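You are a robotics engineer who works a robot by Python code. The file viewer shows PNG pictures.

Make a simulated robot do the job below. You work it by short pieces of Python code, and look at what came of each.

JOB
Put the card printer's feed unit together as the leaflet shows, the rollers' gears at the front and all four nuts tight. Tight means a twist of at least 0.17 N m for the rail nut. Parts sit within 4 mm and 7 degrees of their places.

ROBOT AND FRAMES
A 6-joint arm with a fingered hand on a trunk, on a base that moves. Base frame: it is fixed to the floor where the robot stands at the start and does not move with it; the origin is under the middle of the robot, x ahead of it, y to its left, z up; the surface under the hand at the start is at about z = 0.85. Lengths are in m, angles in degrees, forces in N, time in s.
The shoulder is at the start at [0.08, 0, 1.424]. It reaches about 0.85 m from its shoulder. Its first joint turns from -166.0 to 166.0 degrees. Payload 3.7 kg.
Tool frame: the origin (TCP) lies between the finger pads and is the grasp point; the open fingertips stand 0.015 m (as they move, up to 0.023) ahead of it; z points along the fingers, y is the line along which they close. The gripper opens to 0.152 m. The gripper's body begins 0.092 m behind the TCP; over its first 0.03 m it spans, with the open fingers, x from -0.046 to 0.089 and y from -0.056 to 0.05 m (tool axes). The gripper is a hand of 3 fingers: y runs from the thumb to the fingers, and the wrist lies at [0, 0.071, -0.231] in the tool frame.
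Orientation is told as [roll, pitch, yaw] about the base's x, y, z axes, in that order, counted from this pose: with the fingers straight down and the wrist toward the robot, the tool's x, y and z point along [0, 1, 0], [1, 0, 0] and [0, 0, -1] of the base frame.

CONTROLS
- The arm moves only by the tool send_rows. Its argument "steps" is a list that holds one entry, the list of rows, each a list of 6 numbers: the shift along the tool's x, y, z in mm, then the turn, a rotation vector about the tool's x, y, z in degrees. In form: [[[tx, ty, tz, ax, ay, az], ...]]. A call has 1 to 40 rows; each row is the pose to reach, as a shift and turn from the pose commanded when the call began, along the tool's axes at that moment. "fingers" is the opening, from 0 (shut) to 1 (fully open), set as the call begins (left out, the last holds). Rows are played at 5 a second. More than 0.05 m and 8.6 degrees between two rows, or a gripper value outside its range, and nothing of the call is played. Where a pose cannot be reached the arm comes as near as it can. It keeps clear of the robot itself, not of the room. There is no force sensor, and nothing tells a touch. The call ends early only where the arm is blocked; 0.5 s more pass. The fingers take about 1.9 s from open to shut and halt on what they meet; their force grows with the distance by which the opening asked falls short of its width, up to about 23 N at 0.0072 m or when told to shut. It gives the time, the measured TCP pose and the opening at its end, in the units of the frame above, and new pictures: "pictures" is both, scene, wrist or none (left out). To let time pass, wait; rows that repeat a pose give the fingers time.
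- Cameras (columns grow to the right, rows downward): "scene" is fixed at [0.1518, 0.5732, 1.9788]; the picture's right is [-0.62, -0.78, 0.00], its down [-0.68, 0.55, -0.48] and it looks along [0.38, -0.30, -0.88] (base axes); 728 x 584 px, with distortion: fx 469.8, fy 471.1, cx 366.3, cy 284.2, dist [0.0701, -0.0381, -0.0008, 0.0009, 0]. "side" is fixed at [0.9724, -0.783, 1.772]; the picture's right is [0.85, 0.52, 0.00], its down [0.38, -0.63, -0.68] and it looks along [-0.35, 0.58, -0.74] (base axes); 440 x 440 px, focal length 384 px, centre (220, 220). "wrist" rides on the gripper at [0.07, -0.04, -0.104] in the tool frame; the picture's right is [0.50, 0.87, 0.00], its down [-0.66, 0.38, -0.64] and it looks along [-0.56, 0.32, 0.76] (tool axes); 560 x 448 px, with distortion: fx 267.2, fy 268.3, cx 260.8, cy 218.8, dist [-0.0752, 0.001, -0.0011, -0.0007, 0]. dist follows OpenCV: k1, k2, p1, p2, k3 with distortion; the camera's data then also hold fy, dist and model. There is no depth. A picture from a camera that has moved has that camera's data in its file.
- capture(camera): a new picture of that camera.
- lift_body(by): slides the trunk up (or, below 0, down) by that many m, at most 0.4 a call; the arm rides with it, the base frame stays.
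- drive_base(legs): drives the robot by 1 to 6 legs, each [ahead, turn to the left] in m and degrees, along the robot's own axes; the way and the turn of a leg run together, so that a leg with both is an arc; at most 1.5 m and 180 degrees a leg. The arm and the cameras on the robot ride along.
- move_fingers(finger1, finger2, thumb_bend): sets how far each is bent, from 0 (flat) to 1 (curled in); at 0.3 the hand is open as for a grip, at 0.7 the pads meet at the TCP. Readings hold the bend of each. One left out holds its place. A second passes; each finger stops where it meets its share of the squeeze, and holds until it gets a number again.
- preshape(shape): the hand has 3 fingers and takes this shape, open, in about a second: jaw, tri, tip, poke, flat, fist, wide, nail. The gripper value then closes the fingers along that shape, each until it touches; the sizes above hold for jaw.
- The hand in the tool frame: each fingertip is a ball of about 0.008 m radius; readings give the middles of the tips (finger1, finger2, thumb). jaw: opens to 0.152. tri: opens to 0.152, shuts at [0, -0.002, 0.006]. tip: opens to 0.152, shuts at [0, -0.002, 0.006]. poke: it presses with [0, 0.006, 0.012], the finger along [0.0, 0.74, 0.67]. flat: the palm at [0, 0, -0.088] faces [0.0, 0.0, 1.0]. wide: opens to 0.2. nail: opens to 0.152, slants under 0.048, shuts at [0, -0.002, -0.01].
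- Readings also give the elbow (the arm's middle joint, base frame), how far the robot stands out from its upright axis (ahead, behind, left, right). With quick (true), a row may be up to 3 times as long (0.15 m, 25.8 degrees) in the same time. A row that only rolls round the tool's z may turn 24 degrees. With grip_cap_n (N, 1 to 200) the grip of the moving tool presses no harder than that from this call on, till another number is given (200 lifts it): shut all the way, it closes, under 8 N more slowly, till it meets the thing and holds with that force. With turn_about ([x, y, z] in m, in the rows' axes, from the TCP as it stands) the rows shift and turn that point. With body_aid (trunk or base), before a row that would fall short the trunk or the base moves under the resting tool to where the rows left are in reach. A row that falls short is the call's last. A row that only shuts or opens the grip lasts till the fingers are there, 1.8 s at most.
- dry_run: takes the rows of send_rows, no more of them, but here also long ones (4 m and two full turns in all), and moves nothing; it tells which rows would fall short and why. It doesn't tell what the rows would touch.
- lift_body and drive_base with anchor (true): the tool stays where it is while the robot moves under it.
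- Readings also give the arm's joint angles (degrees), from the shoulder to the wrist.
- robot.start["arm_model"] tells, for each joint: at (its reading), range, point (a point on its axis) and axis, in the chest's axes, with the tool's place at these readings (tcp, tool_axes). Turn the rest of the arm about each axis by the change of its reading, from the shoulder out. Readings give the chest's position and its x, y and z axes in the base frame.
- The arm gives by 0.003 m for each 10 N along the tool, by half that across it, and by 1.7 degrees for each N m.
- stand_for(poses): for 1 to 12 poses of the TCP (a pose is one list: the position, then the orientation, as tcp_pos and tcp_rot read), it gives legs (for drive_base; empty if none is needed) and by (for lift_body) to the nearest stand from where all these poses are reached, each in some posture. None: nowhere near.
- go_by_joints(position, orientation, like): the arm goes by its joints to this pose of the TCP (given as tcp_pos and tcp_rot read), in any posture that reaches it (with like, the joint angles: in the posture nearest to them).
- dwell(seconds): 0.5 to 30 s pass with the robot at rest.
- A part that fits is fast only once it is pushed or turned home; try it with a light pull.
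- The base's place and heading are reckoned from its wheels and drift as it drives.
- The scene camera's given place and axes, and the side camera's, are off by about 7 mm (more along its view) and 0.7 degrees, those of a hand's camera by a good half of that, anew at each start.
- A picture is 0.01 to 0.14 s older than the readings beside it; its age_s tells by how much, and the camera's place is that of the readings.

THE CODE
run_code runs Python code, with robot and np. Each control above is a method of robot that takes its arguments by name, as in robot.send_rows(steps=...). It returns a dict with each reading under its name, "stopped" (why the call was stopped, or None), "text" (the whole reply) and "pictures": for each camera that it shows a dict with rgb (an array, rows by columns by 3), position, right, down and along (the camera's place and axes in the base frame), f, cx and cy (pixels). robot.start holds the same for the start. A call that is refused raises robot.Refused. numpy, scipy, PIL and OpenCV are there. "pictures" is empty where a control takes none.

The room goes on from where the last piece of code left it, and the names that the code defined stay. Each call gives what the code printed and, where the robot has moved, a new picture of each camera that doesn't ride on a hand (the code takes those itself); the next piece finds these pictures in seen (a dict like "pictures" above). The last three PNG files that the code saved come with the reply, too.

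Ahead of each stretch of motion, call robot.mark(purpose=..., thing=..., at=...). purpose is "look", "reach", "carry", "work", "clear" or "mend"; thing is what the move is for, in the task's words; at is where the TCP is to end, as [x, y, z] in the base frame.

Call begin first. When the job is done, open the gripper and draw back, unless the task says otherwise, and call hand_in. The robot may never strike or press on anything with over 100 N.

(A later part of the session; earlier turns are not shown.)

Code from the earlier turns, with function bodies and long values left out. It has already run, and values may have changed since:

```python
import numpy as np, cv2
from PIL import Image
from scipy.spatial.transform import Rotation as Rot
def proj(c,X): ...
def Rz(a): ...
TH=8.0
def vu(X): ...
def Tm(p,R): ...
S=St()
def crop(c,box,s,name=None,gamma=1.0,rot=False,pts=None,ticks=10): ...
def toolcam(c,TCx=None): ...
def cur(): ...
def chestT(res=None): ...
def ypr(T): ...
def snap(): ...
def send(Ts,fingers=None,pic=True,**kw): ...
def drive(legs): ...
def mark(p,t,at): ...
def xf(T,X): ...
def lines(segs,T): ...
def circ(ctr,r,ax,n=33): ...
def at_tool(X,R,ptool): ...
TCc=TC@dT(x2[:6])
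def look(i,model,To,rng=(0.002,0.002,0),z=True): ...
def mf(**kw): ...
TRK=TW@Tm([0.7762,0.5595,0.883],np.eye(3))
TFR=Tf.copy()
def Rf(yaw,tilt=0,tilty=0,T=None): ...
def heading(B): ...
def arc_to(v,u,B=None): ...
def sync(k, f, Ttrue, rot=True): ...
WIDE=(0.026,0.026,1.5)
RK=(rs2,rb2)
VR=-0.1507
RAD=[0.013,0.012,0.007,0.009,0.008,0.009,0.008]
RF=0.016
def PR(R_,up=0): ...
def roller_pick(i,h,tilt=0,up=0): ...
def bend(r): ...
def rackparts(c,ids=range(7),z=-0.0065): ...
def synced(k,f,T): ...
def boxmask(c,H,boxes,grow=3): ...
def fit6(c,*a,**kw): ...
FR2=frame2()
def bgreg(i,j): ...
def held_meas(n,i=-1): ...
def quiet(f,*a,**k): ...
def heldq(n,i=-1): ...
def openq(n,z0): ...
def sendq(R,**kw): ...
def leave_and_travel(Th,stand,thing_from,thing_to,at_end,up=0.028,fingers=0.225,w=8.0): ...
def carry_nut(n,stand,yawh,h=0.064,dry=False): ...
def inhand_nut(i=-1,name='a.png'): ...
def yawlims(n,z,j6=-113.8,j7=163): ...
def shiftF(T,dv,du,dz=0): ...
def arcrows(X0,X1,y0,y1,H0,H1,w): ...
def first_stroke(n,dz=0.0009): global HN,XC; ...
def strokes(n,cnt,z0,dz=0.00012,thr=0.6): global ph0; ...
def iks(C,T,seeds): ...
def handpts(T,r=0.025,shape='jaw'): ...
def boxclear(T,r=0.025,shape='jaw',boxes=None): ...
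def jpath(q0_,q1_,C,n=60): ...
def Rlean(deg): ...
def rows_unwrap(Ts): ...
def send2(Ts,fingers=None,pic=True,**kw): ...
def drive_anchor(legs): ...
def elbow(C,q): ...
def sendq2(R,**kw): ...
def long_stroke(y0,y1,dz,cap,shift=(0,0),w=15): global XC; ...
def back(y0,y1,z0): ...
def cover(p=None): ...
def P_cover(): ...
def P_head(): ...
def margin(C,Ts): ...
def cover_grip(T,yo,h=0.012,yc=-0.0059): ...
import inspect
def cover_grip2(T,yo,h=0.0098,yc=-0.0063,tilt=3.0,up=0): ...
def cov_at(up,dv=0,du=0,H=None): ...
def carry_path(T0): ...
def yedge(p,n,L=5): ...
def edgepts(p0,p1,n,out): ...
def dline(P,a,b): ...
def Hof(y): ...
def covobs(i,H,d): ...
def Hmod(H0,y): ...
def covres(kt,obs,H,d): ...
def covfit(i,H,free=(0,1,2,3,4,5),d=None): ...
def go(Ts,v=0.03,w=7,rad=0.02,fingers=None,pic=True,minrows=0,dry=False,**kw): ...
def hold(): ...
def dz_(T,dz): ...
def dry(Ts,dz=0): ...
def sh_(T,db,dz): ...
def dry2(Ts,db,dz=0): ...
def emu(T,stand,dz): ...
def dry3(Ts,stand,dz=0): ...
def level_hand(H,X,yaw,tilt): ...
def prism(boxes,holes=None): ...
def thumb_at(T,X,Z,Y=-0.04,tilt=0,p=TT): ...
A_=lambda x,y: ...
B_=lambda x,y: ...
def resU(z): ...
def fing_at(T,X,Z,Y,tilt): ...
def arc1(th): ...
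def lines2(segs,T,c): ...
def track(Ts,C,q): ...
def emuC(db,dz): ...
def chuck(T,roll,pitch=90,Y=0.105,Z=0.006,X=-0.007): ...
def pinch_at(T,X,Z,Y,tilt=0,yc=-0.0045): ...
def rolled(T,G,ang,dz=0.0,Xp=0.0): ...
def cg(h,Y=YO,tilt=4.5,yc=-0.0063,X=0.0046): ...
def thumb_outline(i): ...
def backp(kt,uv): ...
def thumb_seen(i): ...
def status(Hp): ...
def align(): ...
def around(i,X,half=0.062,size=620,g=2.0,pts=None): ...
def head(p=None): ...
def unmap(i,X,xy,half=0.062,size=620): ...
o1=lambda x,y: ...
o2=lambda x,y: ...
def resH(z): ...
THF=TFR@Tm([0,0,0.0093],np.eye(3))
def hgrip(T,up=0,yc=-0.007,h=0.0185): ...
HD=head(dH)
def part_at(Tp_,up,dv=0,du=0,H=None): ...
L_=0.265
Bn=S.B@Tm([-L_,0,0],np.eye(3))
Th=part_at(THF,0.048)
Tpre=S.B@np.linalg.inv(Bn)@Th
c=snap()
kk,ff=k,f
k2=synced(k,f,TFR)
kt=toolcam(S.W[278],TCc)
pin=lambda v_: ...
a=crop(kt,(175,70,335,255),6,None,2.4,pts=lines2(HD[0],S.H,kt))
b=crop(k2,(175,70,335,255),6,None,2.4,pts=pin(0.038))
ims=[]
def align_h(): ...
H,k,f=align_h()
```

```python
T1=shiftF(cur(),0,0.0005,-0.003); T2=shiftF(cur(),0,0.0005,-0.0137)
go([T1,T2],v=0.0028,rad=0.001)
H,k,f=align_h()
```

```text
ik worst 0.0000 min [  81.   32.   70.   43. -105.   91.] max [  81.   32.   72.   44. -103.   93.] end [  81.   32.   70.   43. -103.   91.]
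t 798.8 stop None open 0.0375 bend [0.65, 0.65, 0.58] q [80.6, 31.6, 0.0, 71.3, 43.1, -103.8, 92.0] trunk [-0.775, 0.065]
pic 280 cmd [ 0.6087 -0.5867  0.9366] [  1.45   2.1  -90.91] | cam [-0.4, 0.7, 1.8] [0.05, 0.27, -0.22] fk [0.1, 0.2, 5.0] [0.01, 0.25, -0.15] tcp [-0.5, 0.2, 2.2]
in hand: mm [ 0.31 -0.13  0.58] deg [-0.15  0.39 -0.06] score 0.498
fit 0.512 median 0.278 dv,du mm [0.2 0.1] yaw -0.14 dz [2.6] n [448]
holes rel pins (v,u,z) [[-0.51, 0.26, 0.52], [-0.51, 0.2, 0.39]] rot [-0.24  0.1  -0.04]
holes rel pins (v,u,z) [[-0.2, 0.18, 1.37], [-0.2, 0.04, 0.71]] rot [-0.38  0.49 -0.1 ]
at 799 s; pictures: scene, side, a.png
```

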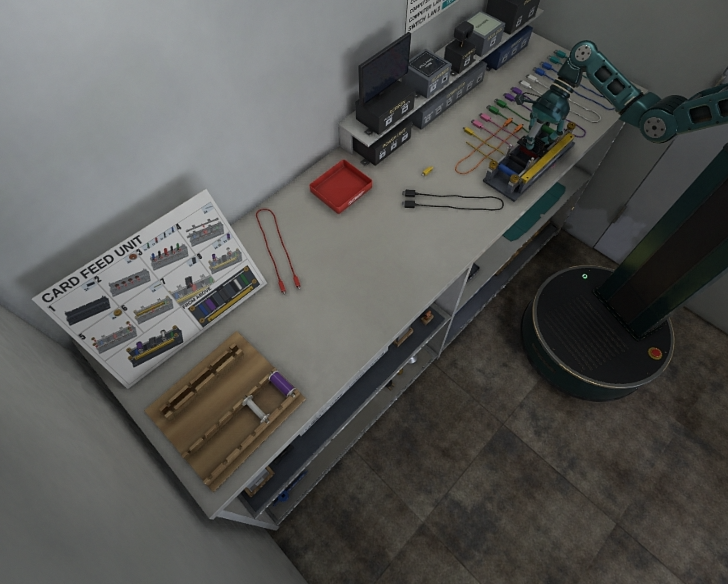

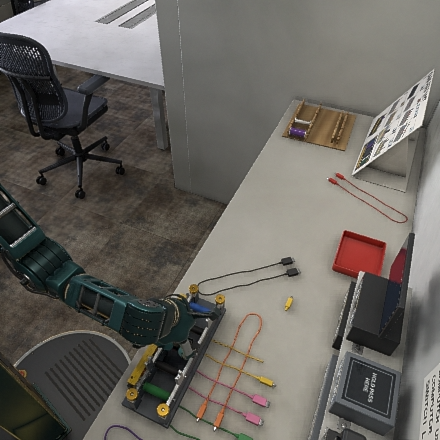

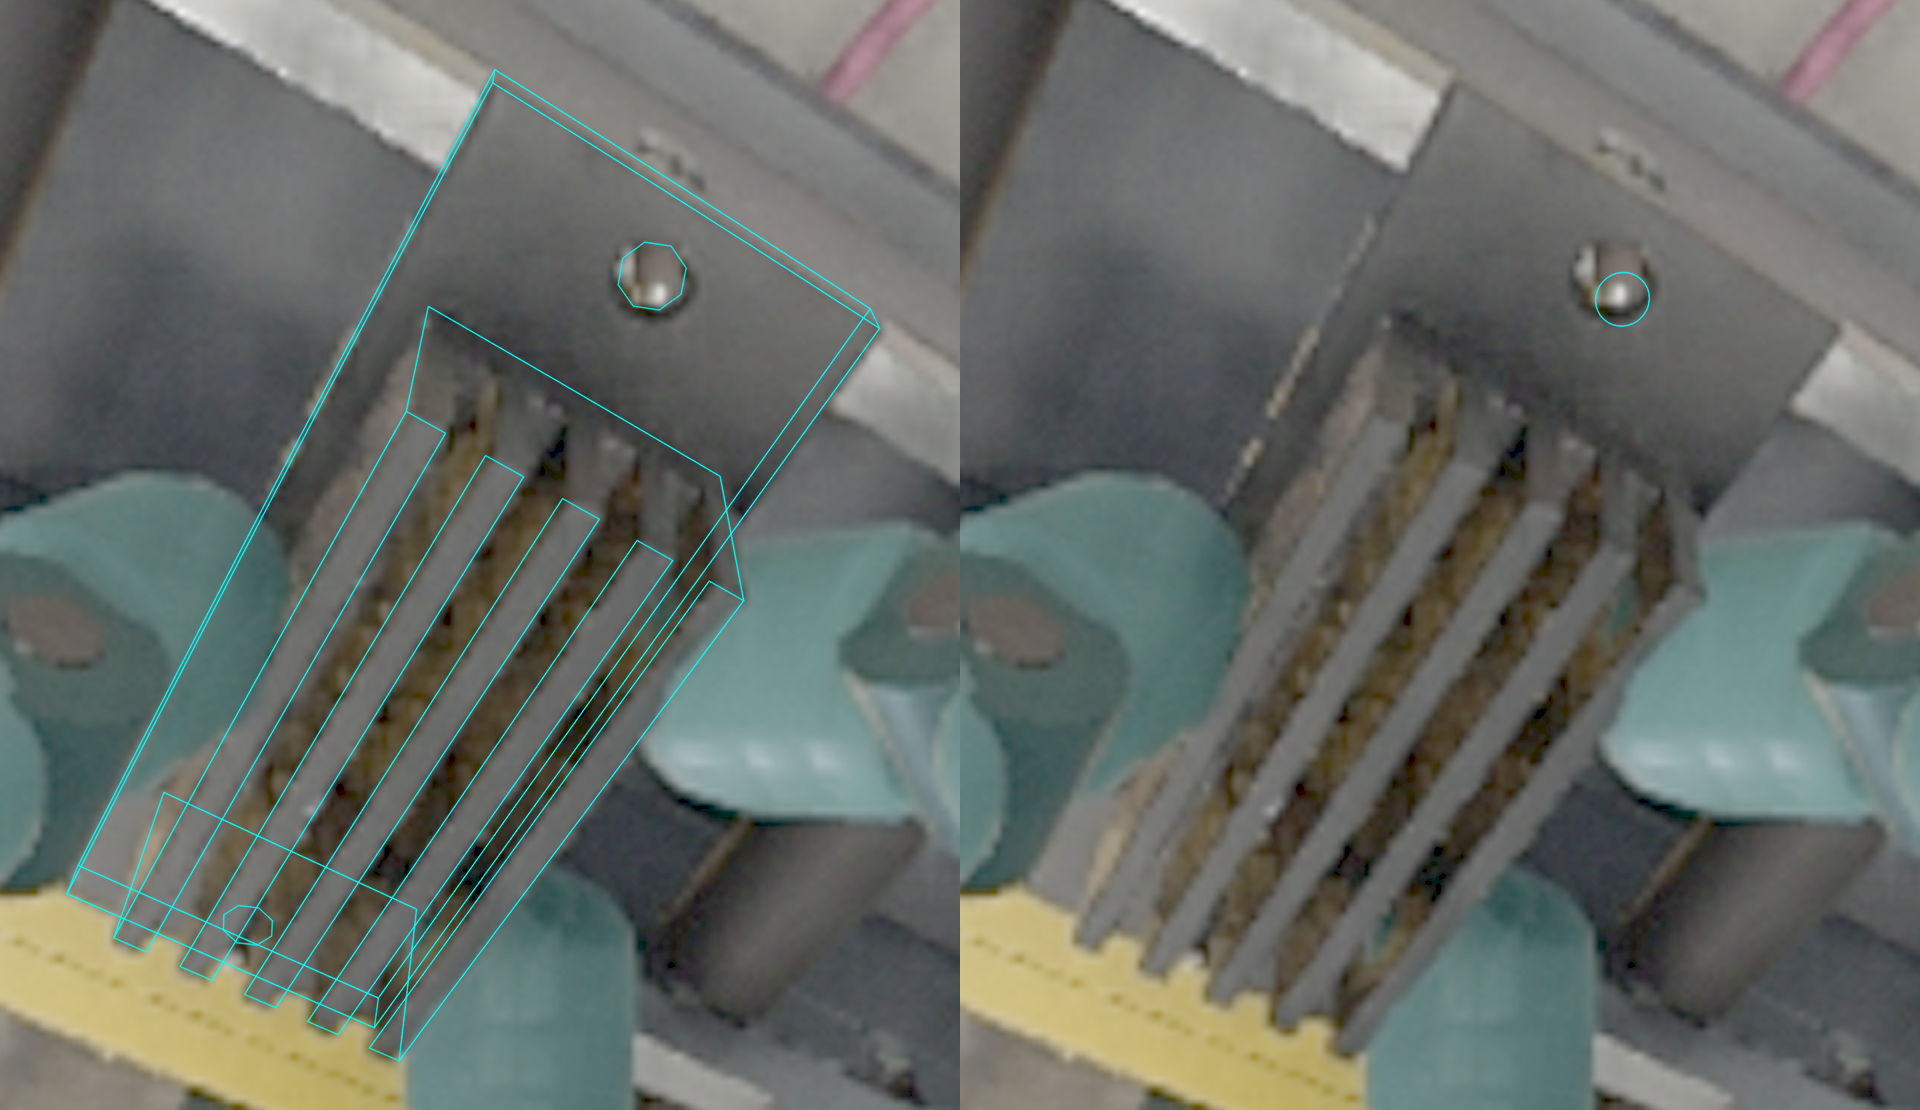

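```python
T=shiftF(cur(),0.0003,0,-0.0008); mark('clear','print head',shiftF(T,0,0,0.05)[:3,3])
send([T]*3,fingers=0.40)
c=S.W[-1]; boxmask(c,S.H,HD[1]); k,f=look(-1,FR2,TFR,(0.002,0.002,0.3)); k2=synced(k,f,TFR)
H=fit6(c,HD,np.linalg.inv(k2['Tw'])@THF,pri=(2,2,2,2,2,2))
crop(k2,(175,70,335,255),6,'a.png',2.2,pts=lines2(HD[0],THF,k2))
sync(k,f,TFR,rot=False)
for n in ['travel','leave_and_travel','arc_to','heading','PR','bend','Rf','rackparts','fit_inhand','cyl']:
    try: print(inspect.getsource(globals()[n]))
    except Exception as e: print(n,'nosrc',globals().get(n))
print(RF,RAD,VR,WIDE,vu(TRK[:3,3]),ypr(TRK))
```

```text
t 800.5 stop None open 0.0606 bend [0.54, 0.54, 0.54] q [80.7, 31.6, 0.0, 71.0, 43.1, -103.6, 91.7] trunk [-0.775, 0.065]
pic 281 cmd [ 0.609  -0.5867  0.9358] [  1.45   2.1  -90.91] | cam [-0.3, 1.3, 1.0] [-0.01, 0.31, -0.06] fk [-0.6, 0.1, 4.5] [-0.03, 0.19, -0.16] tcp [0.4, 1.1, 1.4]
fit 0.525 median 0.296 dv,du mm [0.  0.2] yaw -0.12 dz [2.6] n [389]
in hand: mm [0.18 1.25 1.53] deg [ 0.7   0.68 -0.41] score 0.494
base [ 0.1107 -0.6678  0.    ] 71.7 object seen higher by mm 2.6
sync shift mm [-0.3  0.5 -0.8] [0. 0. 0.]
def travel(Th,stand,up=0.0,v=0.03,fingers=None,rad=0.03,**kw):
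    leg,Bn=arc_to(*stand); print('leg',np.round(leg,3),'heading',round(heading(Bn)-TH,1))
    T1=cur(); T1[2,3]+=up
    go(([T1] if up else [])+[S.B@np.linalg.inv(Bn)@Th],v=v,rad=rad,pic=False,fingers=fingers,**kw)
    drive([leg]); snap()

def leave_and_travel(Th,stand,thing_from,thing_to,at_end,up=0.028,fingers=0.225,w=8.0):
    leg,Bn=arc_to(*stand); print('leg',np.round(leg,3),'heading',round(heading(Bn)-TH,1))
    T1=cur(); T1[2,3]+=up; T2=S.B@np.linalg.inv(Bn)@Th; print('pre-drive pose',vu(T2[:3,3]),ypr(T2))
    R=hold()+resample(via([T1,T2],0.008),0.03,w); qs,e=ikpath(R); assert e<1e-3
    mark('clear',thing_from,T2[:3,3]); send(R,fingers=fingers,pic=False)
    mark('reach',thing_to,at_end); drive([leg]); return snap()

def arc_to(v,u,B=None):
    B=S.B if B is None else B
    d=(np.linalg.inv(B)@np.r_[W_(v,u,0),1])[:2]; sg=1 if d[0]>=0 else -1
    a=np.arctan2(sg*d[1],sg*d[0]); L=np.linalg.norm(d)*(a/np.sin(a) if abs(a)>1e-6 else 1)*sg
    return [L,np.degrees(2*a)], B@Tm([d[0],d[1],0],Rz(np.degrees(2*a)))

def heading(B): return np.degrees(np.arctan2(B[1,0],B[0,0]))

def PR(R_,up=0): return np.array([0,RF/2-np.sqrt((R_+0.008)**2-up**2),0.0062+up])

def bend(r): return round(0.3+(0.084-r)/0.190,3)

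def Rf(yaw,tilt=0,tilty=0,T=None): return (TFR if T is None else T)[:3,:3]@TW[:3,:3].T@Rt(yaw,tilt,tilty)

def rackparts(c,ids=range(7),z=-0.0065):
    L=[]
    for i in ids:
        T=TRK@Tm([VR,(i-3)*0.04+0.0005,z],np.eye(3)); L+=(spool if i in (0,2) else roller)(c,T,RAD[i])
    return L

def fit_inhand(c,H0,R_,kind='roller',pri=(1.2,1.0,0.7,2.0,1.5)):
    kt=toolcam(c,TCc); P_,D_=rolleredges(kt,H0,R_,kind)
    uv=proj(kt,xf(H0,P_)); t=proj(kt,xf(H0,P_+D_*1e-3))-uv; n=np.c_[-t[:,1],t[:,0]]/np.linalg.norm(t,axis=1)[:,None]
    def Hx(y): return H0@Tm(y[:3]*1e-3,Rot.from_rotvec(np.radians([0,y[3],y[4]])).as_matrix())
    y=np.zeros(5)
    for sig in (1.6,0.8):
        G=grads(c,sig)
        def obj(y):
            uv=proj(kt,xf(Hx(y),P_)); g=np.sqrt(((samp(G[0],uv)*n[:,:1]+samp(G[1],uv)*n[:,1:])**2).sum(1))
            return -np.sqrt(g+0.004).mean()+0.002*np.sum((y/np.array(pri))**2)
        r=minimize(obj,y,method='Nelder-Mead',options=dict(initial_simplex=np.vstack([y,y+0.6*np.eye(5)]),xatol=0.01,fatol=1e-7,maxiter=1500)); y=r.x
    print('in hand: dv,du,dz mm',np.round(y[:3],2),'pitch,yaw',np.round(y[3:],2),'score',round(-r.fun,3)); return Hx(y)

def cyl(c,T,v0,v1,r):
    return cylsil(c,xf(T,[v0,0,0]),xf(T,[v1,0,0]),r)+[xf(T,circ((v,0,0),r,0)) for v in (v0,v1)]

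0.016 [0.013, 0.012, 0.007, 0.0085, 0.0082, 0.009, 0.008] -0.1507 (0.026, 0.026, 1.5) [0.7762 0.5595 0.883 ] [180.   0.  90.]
at 801 s; pictures: scene, side, a.png
```

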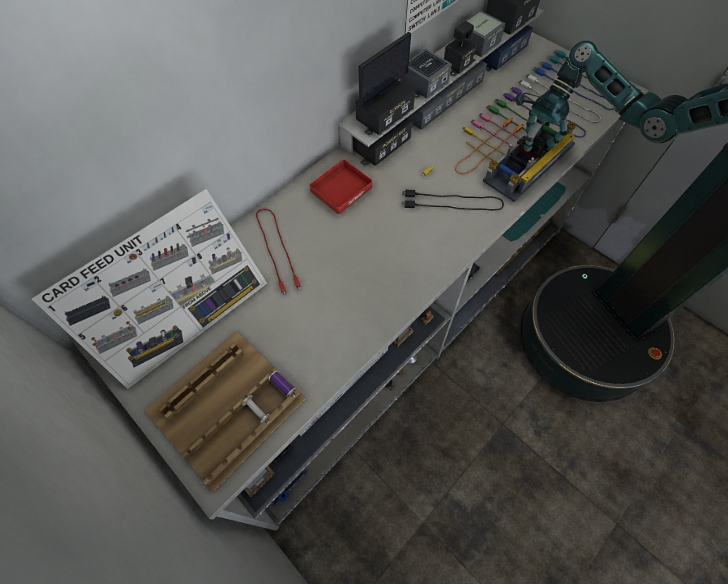

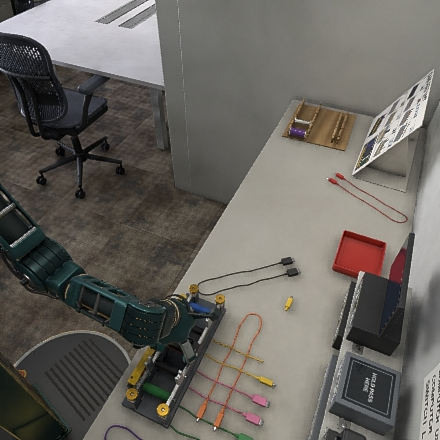

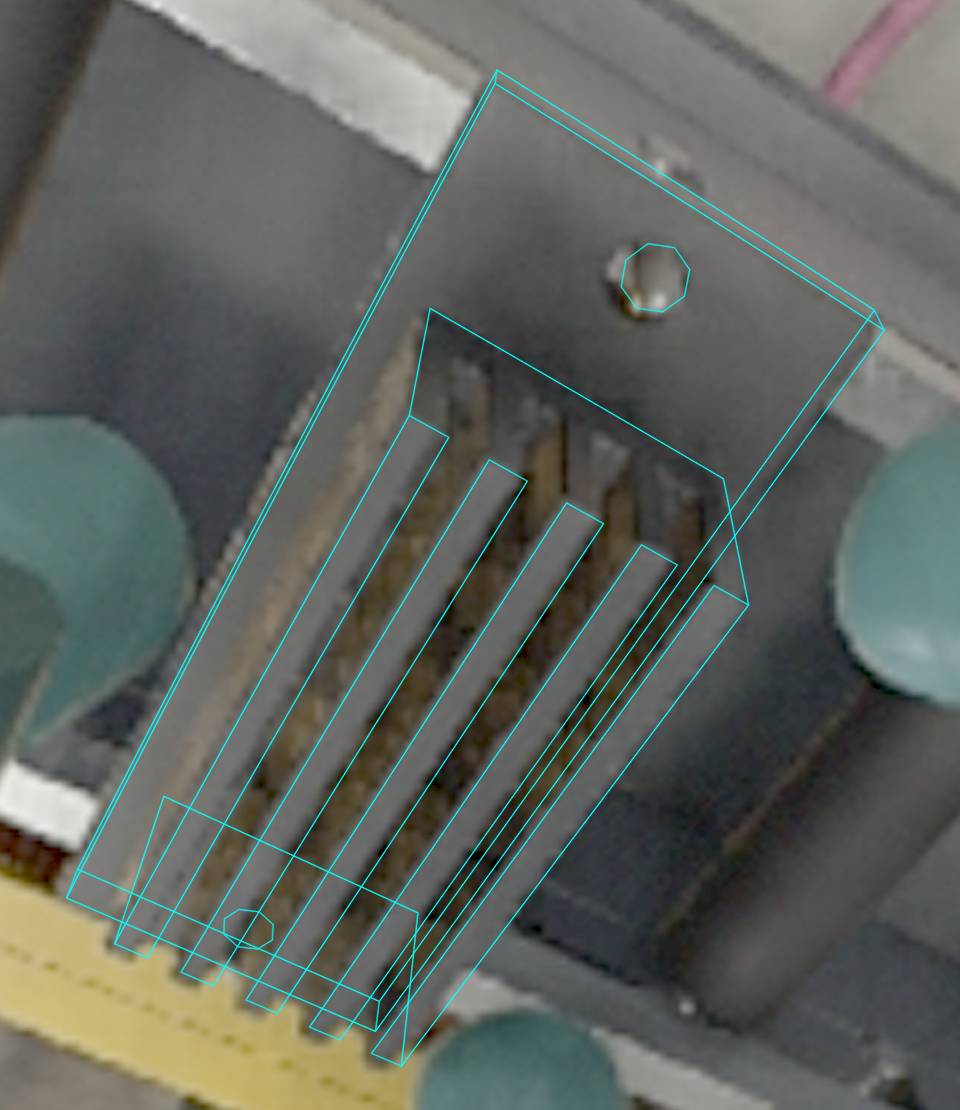

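```python
print(RAD,RF,WIDE,VR,TH)
print(S.last['text'])
c1=robot.capture(camera='scene')['pictures']['scene']; c2=robot.capture(camera='side')['pictures']['side']
Image.fromarray(c1['rgb']).resize((1456,1168),Image.LANCZOS).save('a.png'); Image.fromarray(c2['rgb']).resize((1320,1320),Image.LANCZOS).save('b.png')
Image.fromarray(S.W[-1]['rgb']).resize((1400,1120),Image.LANCZOS).save('c.png')
```

```text
[0.013, 0.012, 0.007, 0.0085, 0.0082, 0.009, 0.008] 0.016 (0.026, 0.026, 1.5) -0.1507 8.0
time_s: 800.5
tcp_pos: [0.6772, -0.4393, 0.9372]
tcp_rot: [1.5, 1.9, -80.9]
opening: 0.0606
shape: tri
bend: [0.54, 0.54, 0.54]
fingertips: [[0.0324, 0.0195, 0.0063], [-0.0326, 0.0194, 0.0066], [-0.0006, -0.0391, 0.0056]]
joint angles: [80.7, 31.6, 0.0, 71.0, 43.1, -103.6, 91.7]
elbow: [0.4207, -0.5239, 1.1412]
joints allow a turn about the tool's z of: [80.0, -20.0]
trunk travel left (down, up): [-0.775, 0.065]
robot x, y, heading: [0.1985, -0.607, 81.5]
stands out: [0.312, 0.268, 0.304, 0.526]
chest position: [0.2019, -0.6068, 1.4148]
chest axes: [[0.1432, 0.9897, 0.0], [-0.9897, 0.1432, 0.0001], [0.0001, 0.0, 1.0]]
at 801 s; pictures: a.png, b.png, c.png
```

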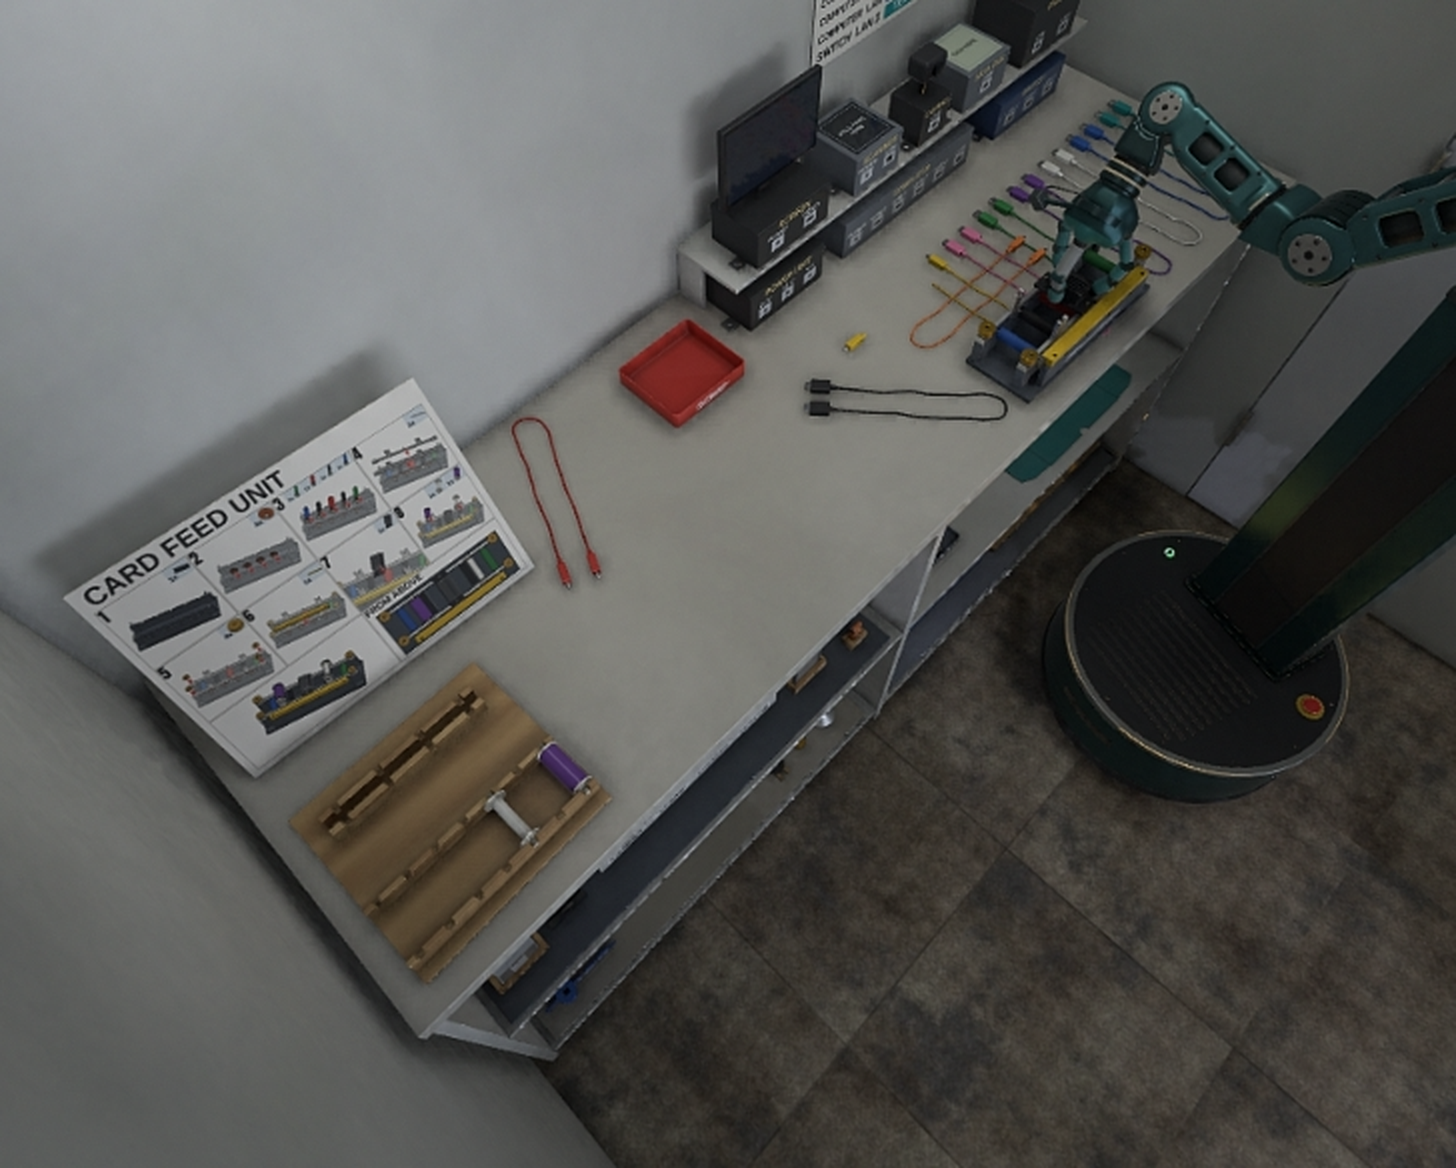

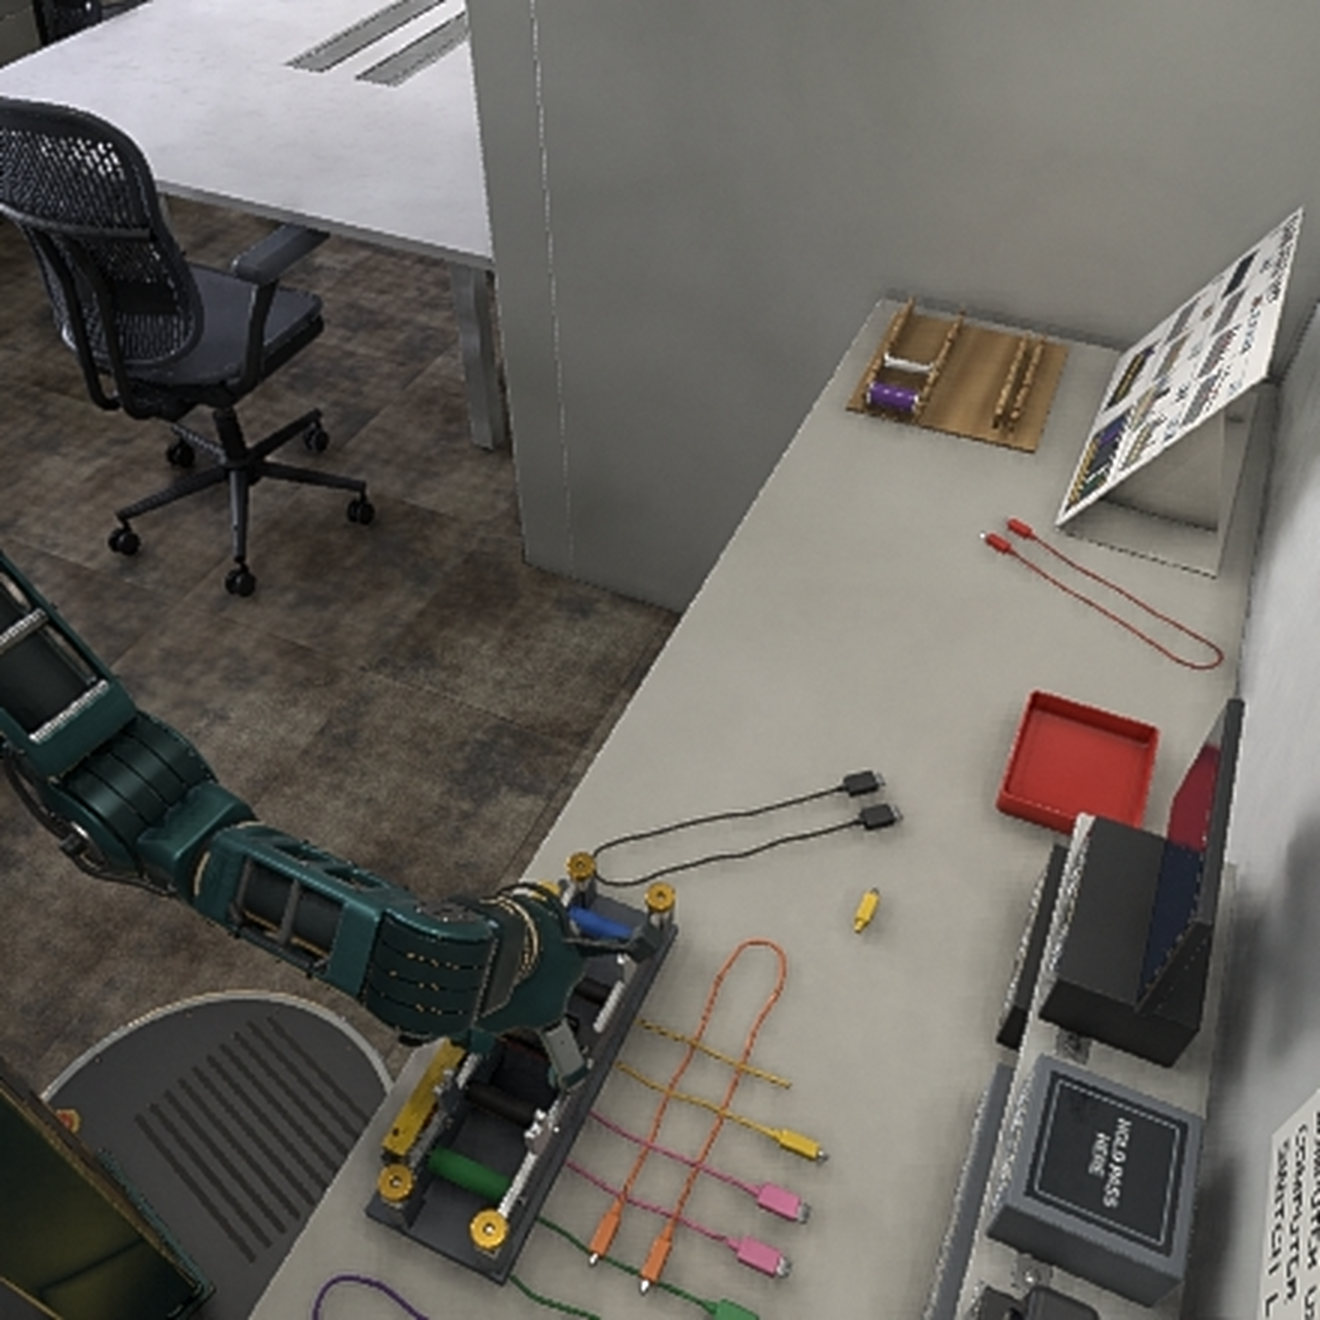

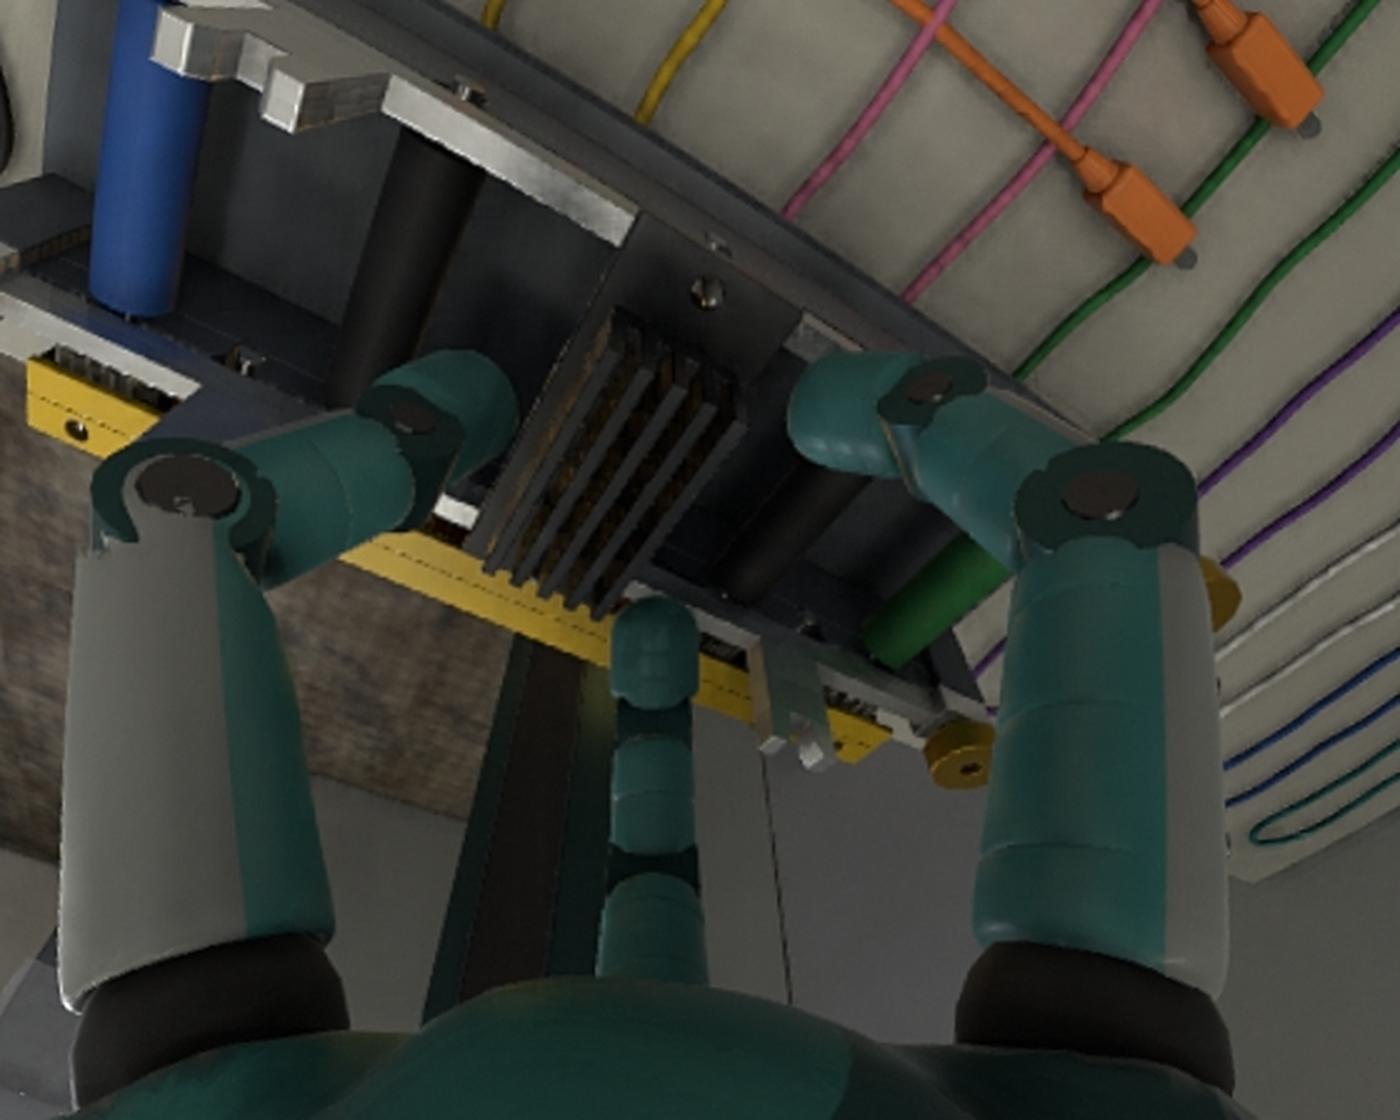

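```python
def arcpts(B,leg,n=25):
    out=[]
    for t in np.linspace(0,1,n):
        L,a=leg[0]*t,np.radians(leg[1]*t)
        d=[L,0] if abs(a)<1e-6 else [L*np.sin(a)/a,L*(1-np.cos(a))/a]
        out.append(B@Tm([d[0],d[1],0],Rz(np.degrees(a))))
    return out
def forkT(s,up=0): return TFR@Tm([0,s*0.0745,0.0345+up],np.eye(3))
def fork_pose(s,R_,up=0): return at_tool(forkT(s,up)[:3,3],Rf(-90,0,0),PR(R_))
RAD[0]=0.0133
print(vu(S.B[:3,3]),heading(S.B)-TH,S.zc,vu(cur()[:3,3]),ypr(cur()))
for v in (0.10,0.13,0.16):
  for u in (0.2,0.26,0.32,0.38):
    leg,Bn=arc_to(v,u); vm=max(vu(b[:3,3])[0] for b in arcpts(S.B,leg))
    m,Q=margin(Bn@Tm([0,0,S.zc],np.eye(3)),[roller_pick(0,0.10),roller_pick(0,0)])
    T2=S.B@np.linalg.inv(Bn)@roller_pick(0,0.10)
    print(v,u,np.round(leg,2),'h',round(heading(Bn)-TH),'vmax',round(vm,3),'m',round(m,1),Q,'pre',vu(T2[:3,3]),ypr(T2)[0] if 0 else ypr(T2))
```

```text
[ 0.1107 -0.6678  0.    ] 71.69987372368008 1.4175434914516618 [ 0.6085 -0.587   0.935 ] [  1.45   2.1  -90.79]
0.1 0.2 [ 0.88 38.02] h 110 vmax 0.178 m -4.1 [[101, 54, 37, 40, -85, 97], [101, 50, 26, 39, -73, 88]] pre [ 0.6644 -0.8129  0.9827] [   0.      0.   -128.02]
0.1 0.26 [ 0.95 37.93] h 110 vmax 0.183 m -3.6 [[107, 52, 42, 40, -91, 94], [107, 50, 26, 39, -77, 83]] pre [ 0.6277 -0.8593  0.9827] [   0.      0.   -127.93]
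0.1 0.32 [ 1.01 37.85] h 110 vmax 0.188 m -3.6 [[114, 52, 41, 40, -95, 89], [114, 50, 26, 39, -81, 78]] pre [ 0.5912 -0.906   0.9827] [   0.      0.   -127.85]
0.1 0.38 [ 1.07 37.78] h 109 vmax 0.192 m -4.2 [[120, 55, 34, 40, -96, 82], [120, 49, 28, 37, -86, 74]] pre [ 0.5547 -0.9528  0.9827] [   0.      0.   -127.78]
0.13 0.2 [ 0.88 34.06] h 106 vmax 0.186 m 2.3 [[97, 43, 58, 40, -94, 104], [97, 50, 22, 42, -71, 85]] pre [ 0.6482 -0.7575  0.9827] [   0.      0.   -124.06]
0.13 0.26 [ 0.94 34.22] h 106 vmax 0.19 m 10.4 [[104, 42, 61, 41, -99, 100], [104, 46, 30, 41, -79, 83]] pre [ 0.6142 -0.8087  0.9827] [   0.      0.   -124.22]
0.13 0.32 [ 1.   34.37] h 106 vmax 0.195 m 8.6 [[111, 42, 60, 41, -103, 95], [111, 47, 29, 40, -82, 77]] pre [ 0.58   -0.8595  0.9827] [   0.      0.   -124.37]
0.13 0.38 [ 1.06 34.49] h 106 vmax 0.2 m -1.2 [[117, 44, 56, 41, -105, 89], [117, 57, 7, 40, -77, 65]] pre [ 0.5456 -0.91    0.9827] [   0.      0.   -124.49]
0.16 0.2 [ 0.88 30.1 ] h 102 vmax 0.195 m 31.1 [[93, 36, 73, 40, -99, 109], [93, 36, 51, 40, -82, 95]] pre [ 0.6272 -0.7052  0.9827] [   0.     0.  -120.1]
0.16 0.26 [ 0.94 30.52] h 102 vmax 0.2 m 33.7 [[100, 35, 75, 41, -104, 104], [100, 35, 54, 40, -87, 90]] pre [ 0.5964 -0.7606  0.9827] [   0.      0.   -120.52]
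0.16 0.32 [ 1.   30.89] h 103 vmax 0.205 m 21.5 [[108, 35, 74, 42, -108, 99], [108, 35, 53, 40, -92, 85]] pre [ 0.565  -0.8153  0.9827] [   0.      0.   -120.89]
0.16 0.38 [ 1.06 31.22] h 103 vmax 0.209 m 11.7 [[115, 37, 71, 42, -111, 93], [115, 38, 48, 39, -94, 78]] pre [ 0.533  -0.8692  0.9827] [   0.      0.   -121.22]
at 801 s; pictures: none, as the robot has not moved
```

```python
Th=roller_pick(0,0.10); leg,Bn=arc_to(0.16,0.20)
T1=cur(); T1[2,3]=Th[2,3]-0.004; T2=S.B@np.linalg.inv(Bn)@Th
mark('clear','print head',T2[:3,3]); go([T1,T2],v=0.028,w=7,rad=0.015)
k,f=look(-1,FR2,TFR); k2=synced(k,f,TFR); crop(k2,(0,0,560,448),2.5,'a.png',1.5)
mark('reach','purple spool',roller_pick(0,0)[:3,3]); drive([leg]); snap()
k,f=look(-1,RK,TRK,WIDE); k2=synced(k,f,TRK); crop(k2,(0,0,560,448),2.5,'b.png',1.5,pts=lines(RK[0],TRK)+rackparts(k2,[0,2]))
```

```text
ik worst 0.0000 min [  81.   32.   72.   40. -108.   93.] max [ 93.  36.  77.  45. -99. 109.] end [ 93.  36.  73.  40. -99. 109.]
t 802.4 stop None open 0.06 bend [0.54, 0.54, 0.54] q [92.6, 36.5, 0.0, 73.2, 40.0, -99.3, 109.9] trunk [-0.775, 0.065]
pic 282 cmd [ 0.6272 -0.7052  0.9827] [   0.     0.  -120.1] | cam [0.8, -0.8, 1.2] [0.27, 0.01, -0.06] fk [0.4, -0.9, 6.2] [0.15, -0.02, -0.18] tcp [-0.3, 1.0, 1.9]
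fit 0.489 median 0.286 dv,du mm [ 0.7 -0.5] yaw 0.12 dz [2.3] n [640]
t 807.1 stop None open 0.06 bend [0.54, 0.54, 0.54] q [92.5, 36.5, 0.0, 73.3, 40.0, -99.4, 109.8] trunk [-0.775, 0.065]
base [0.1642 0.1931 0.    ] 100.54 [0.1031, 0.2516, 110.6]
pic 283 cmd [0.6346 0.4095 0.9827] [  0.     0.   -91.26] | cam [0.7, 0.6, 2.6] [0.31, 0.01, -0.02] fk [1.2, -0.9, 6.6] [0.06, 0.01, 0.06] tcp [-0.1, 1.4, 2.6]
fit 0.363 median 0.176 dv,du mm [ -1.  -11.2] yaw 0.0 dz [-0.4] n [354]
at 807 s; pictures: scene, side, a.png, b.png
```

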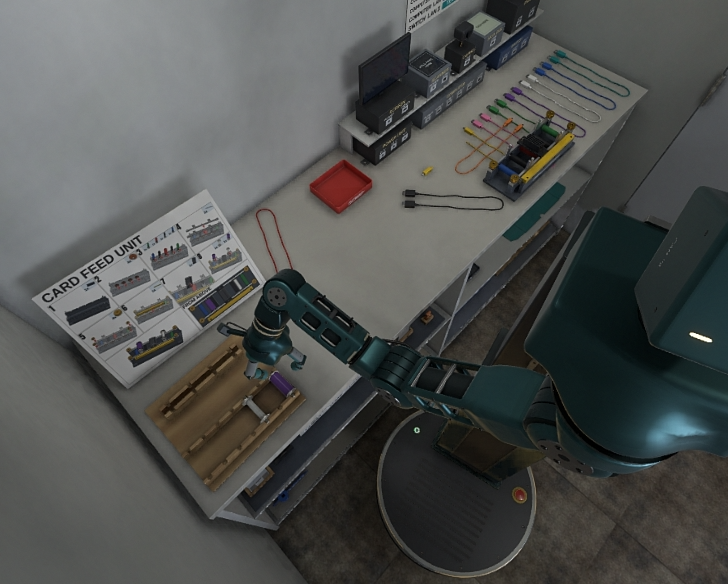

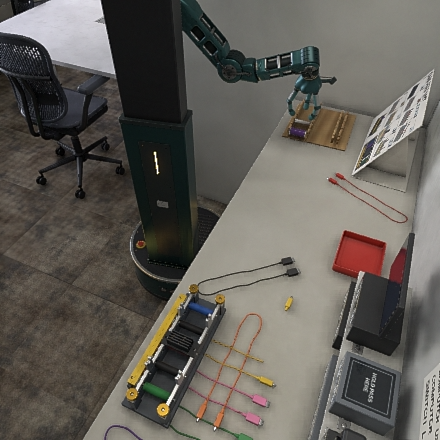

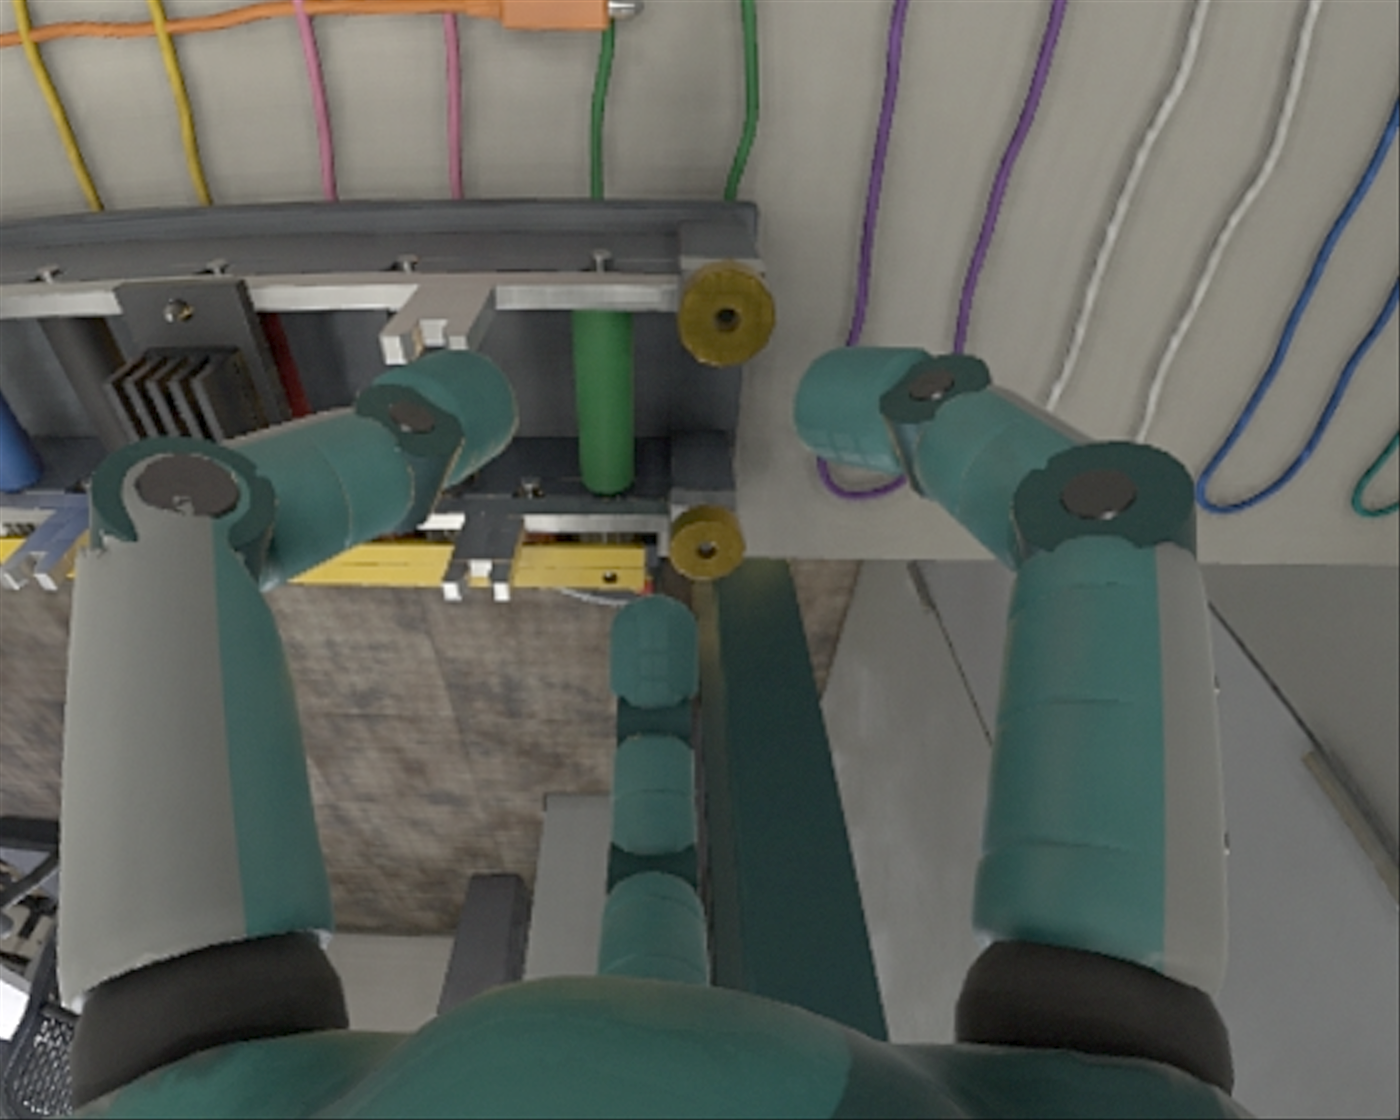

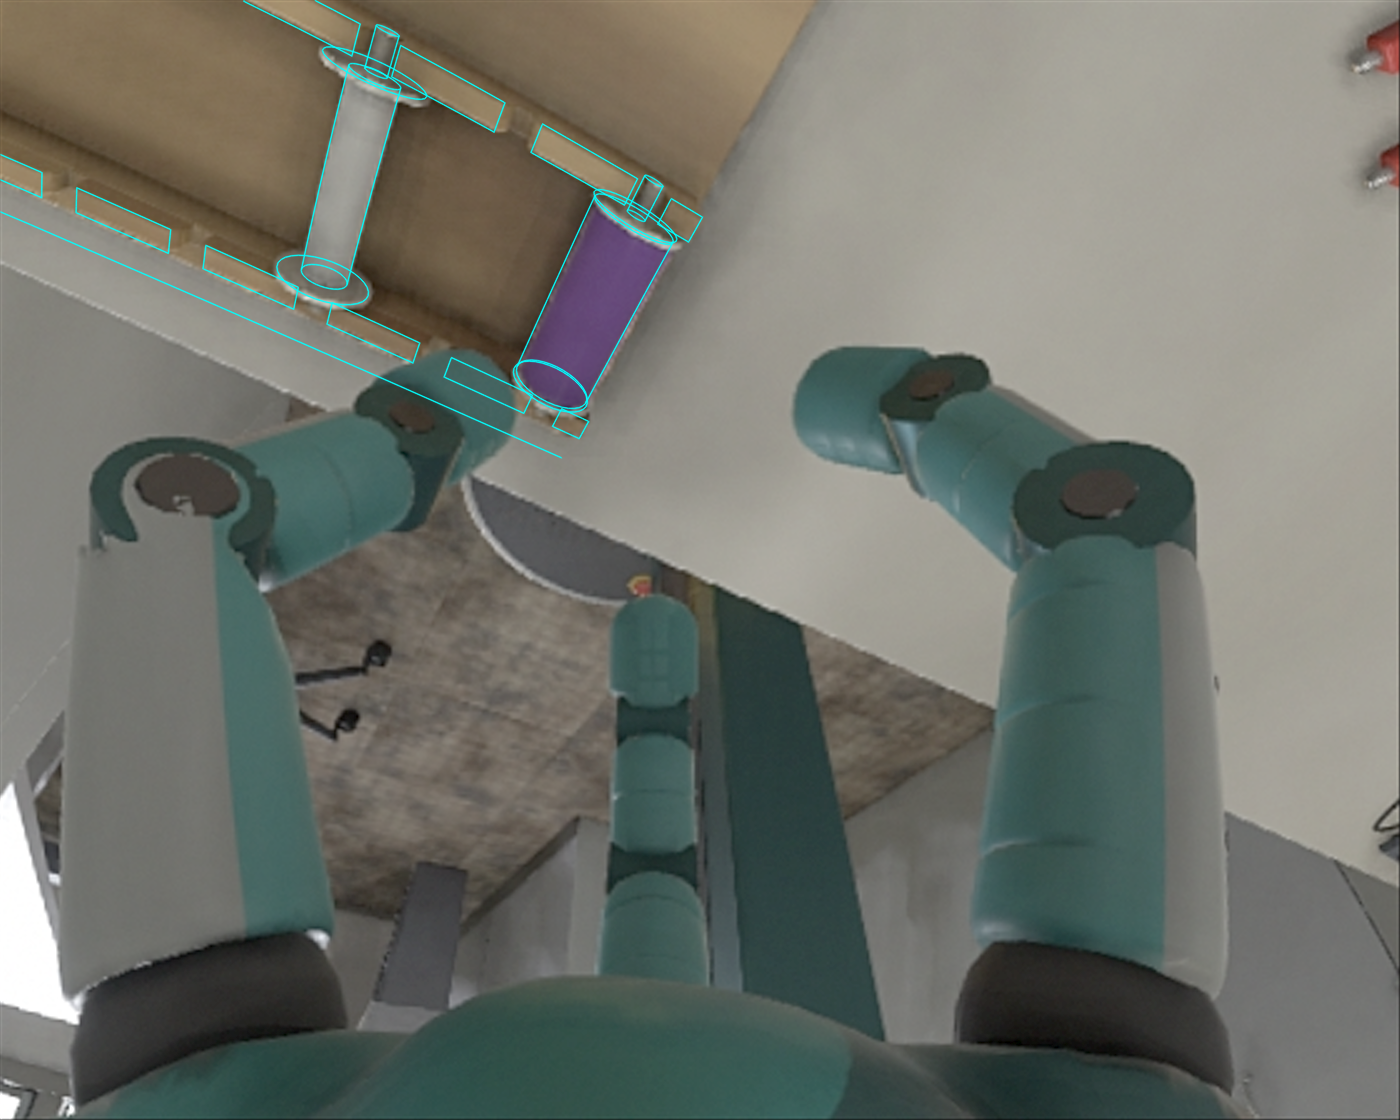

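```python
sync(k,f,TRK)
mark('reach','purple spool',roller_pick(0,0)[:3,3])
mf(finger1=bend(RF+0.006),finger2=bend(RF+0.006))
go([roller_pick(0,0.055),roller_pick(0,0.028)],v=0.022)
k,f=look(-1,RK,TRK); k2=synced(k,f,TRK)
Tr=TRK@Tm([VR,-0.12+0.0005,-0.0065],np.eye(3))
print('tips rel spool',np.round(xf(np.linalg.inv(Tr)@k2['Tw'],k['tips'])*1e3,1).tolist())
crop(k2,(100,0,440,300),4,'a.png',1.5,pts=lines(RK[0],TRK)+rackparts(k2,[0,2]));crop(k2,(100,0,440,300),4,'b.png',1.5);
```

```text
base [0.1652 0.2043 0.    ] 100.54 object seen higher by mm -0.4
sync shift mm [ 0.6 -0.1  3.5] [0.18 0.01 0.02]
t 808.1 stop None open 0.0405 bend [0.61, 0.62, 0.54] q [92.5, 36.5, 0.0, 73.3, 40.0, -99.4, 109.8] trunk [-0.775, 0.065]
[[0.0219, 0.012, 0.0062], [-0.0206, 0.012, 0.0064], [-0.0006, -0.0391, 0.0056]]
ik worst 0.0000 min [ 92.  33.  62.  39. -98. 100.] max [ 92.  36.  72.  40. -89. 108.] end [ 92.  33.  62.  39. -89. 100.]
t 809.6 stop None open 0.0403 bend [0.62, 0.62, 0.54] q [91.8, 33.5, 0.0, 62.2, 39.4, -88.7, 100.6] trunk [-0.775, 0.065]
pic 284 cmd [0.6255 0.4267 0.9107] [  0.   0. -90.] | cam [-0.4, 0.4, -2.0] [0.25, 0.0, -0.23] fk [-0.2, -1.0, 2.3] [0.07, 0.02, -0.24] tcp [0.6, -0.0, -0.9]
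fit 0.329 median 0.22 dv,du mm [ 1.3 -1.7] yaw -0.25 dz [1.6] n [279]
tips rel spool [[20.9, -23.8, 26.5], [-21.3, -24.0, 27.1], [-1.6, 27.3, 27.1]]
at 810 s; pictures: scene, side, a.png, b.png
```

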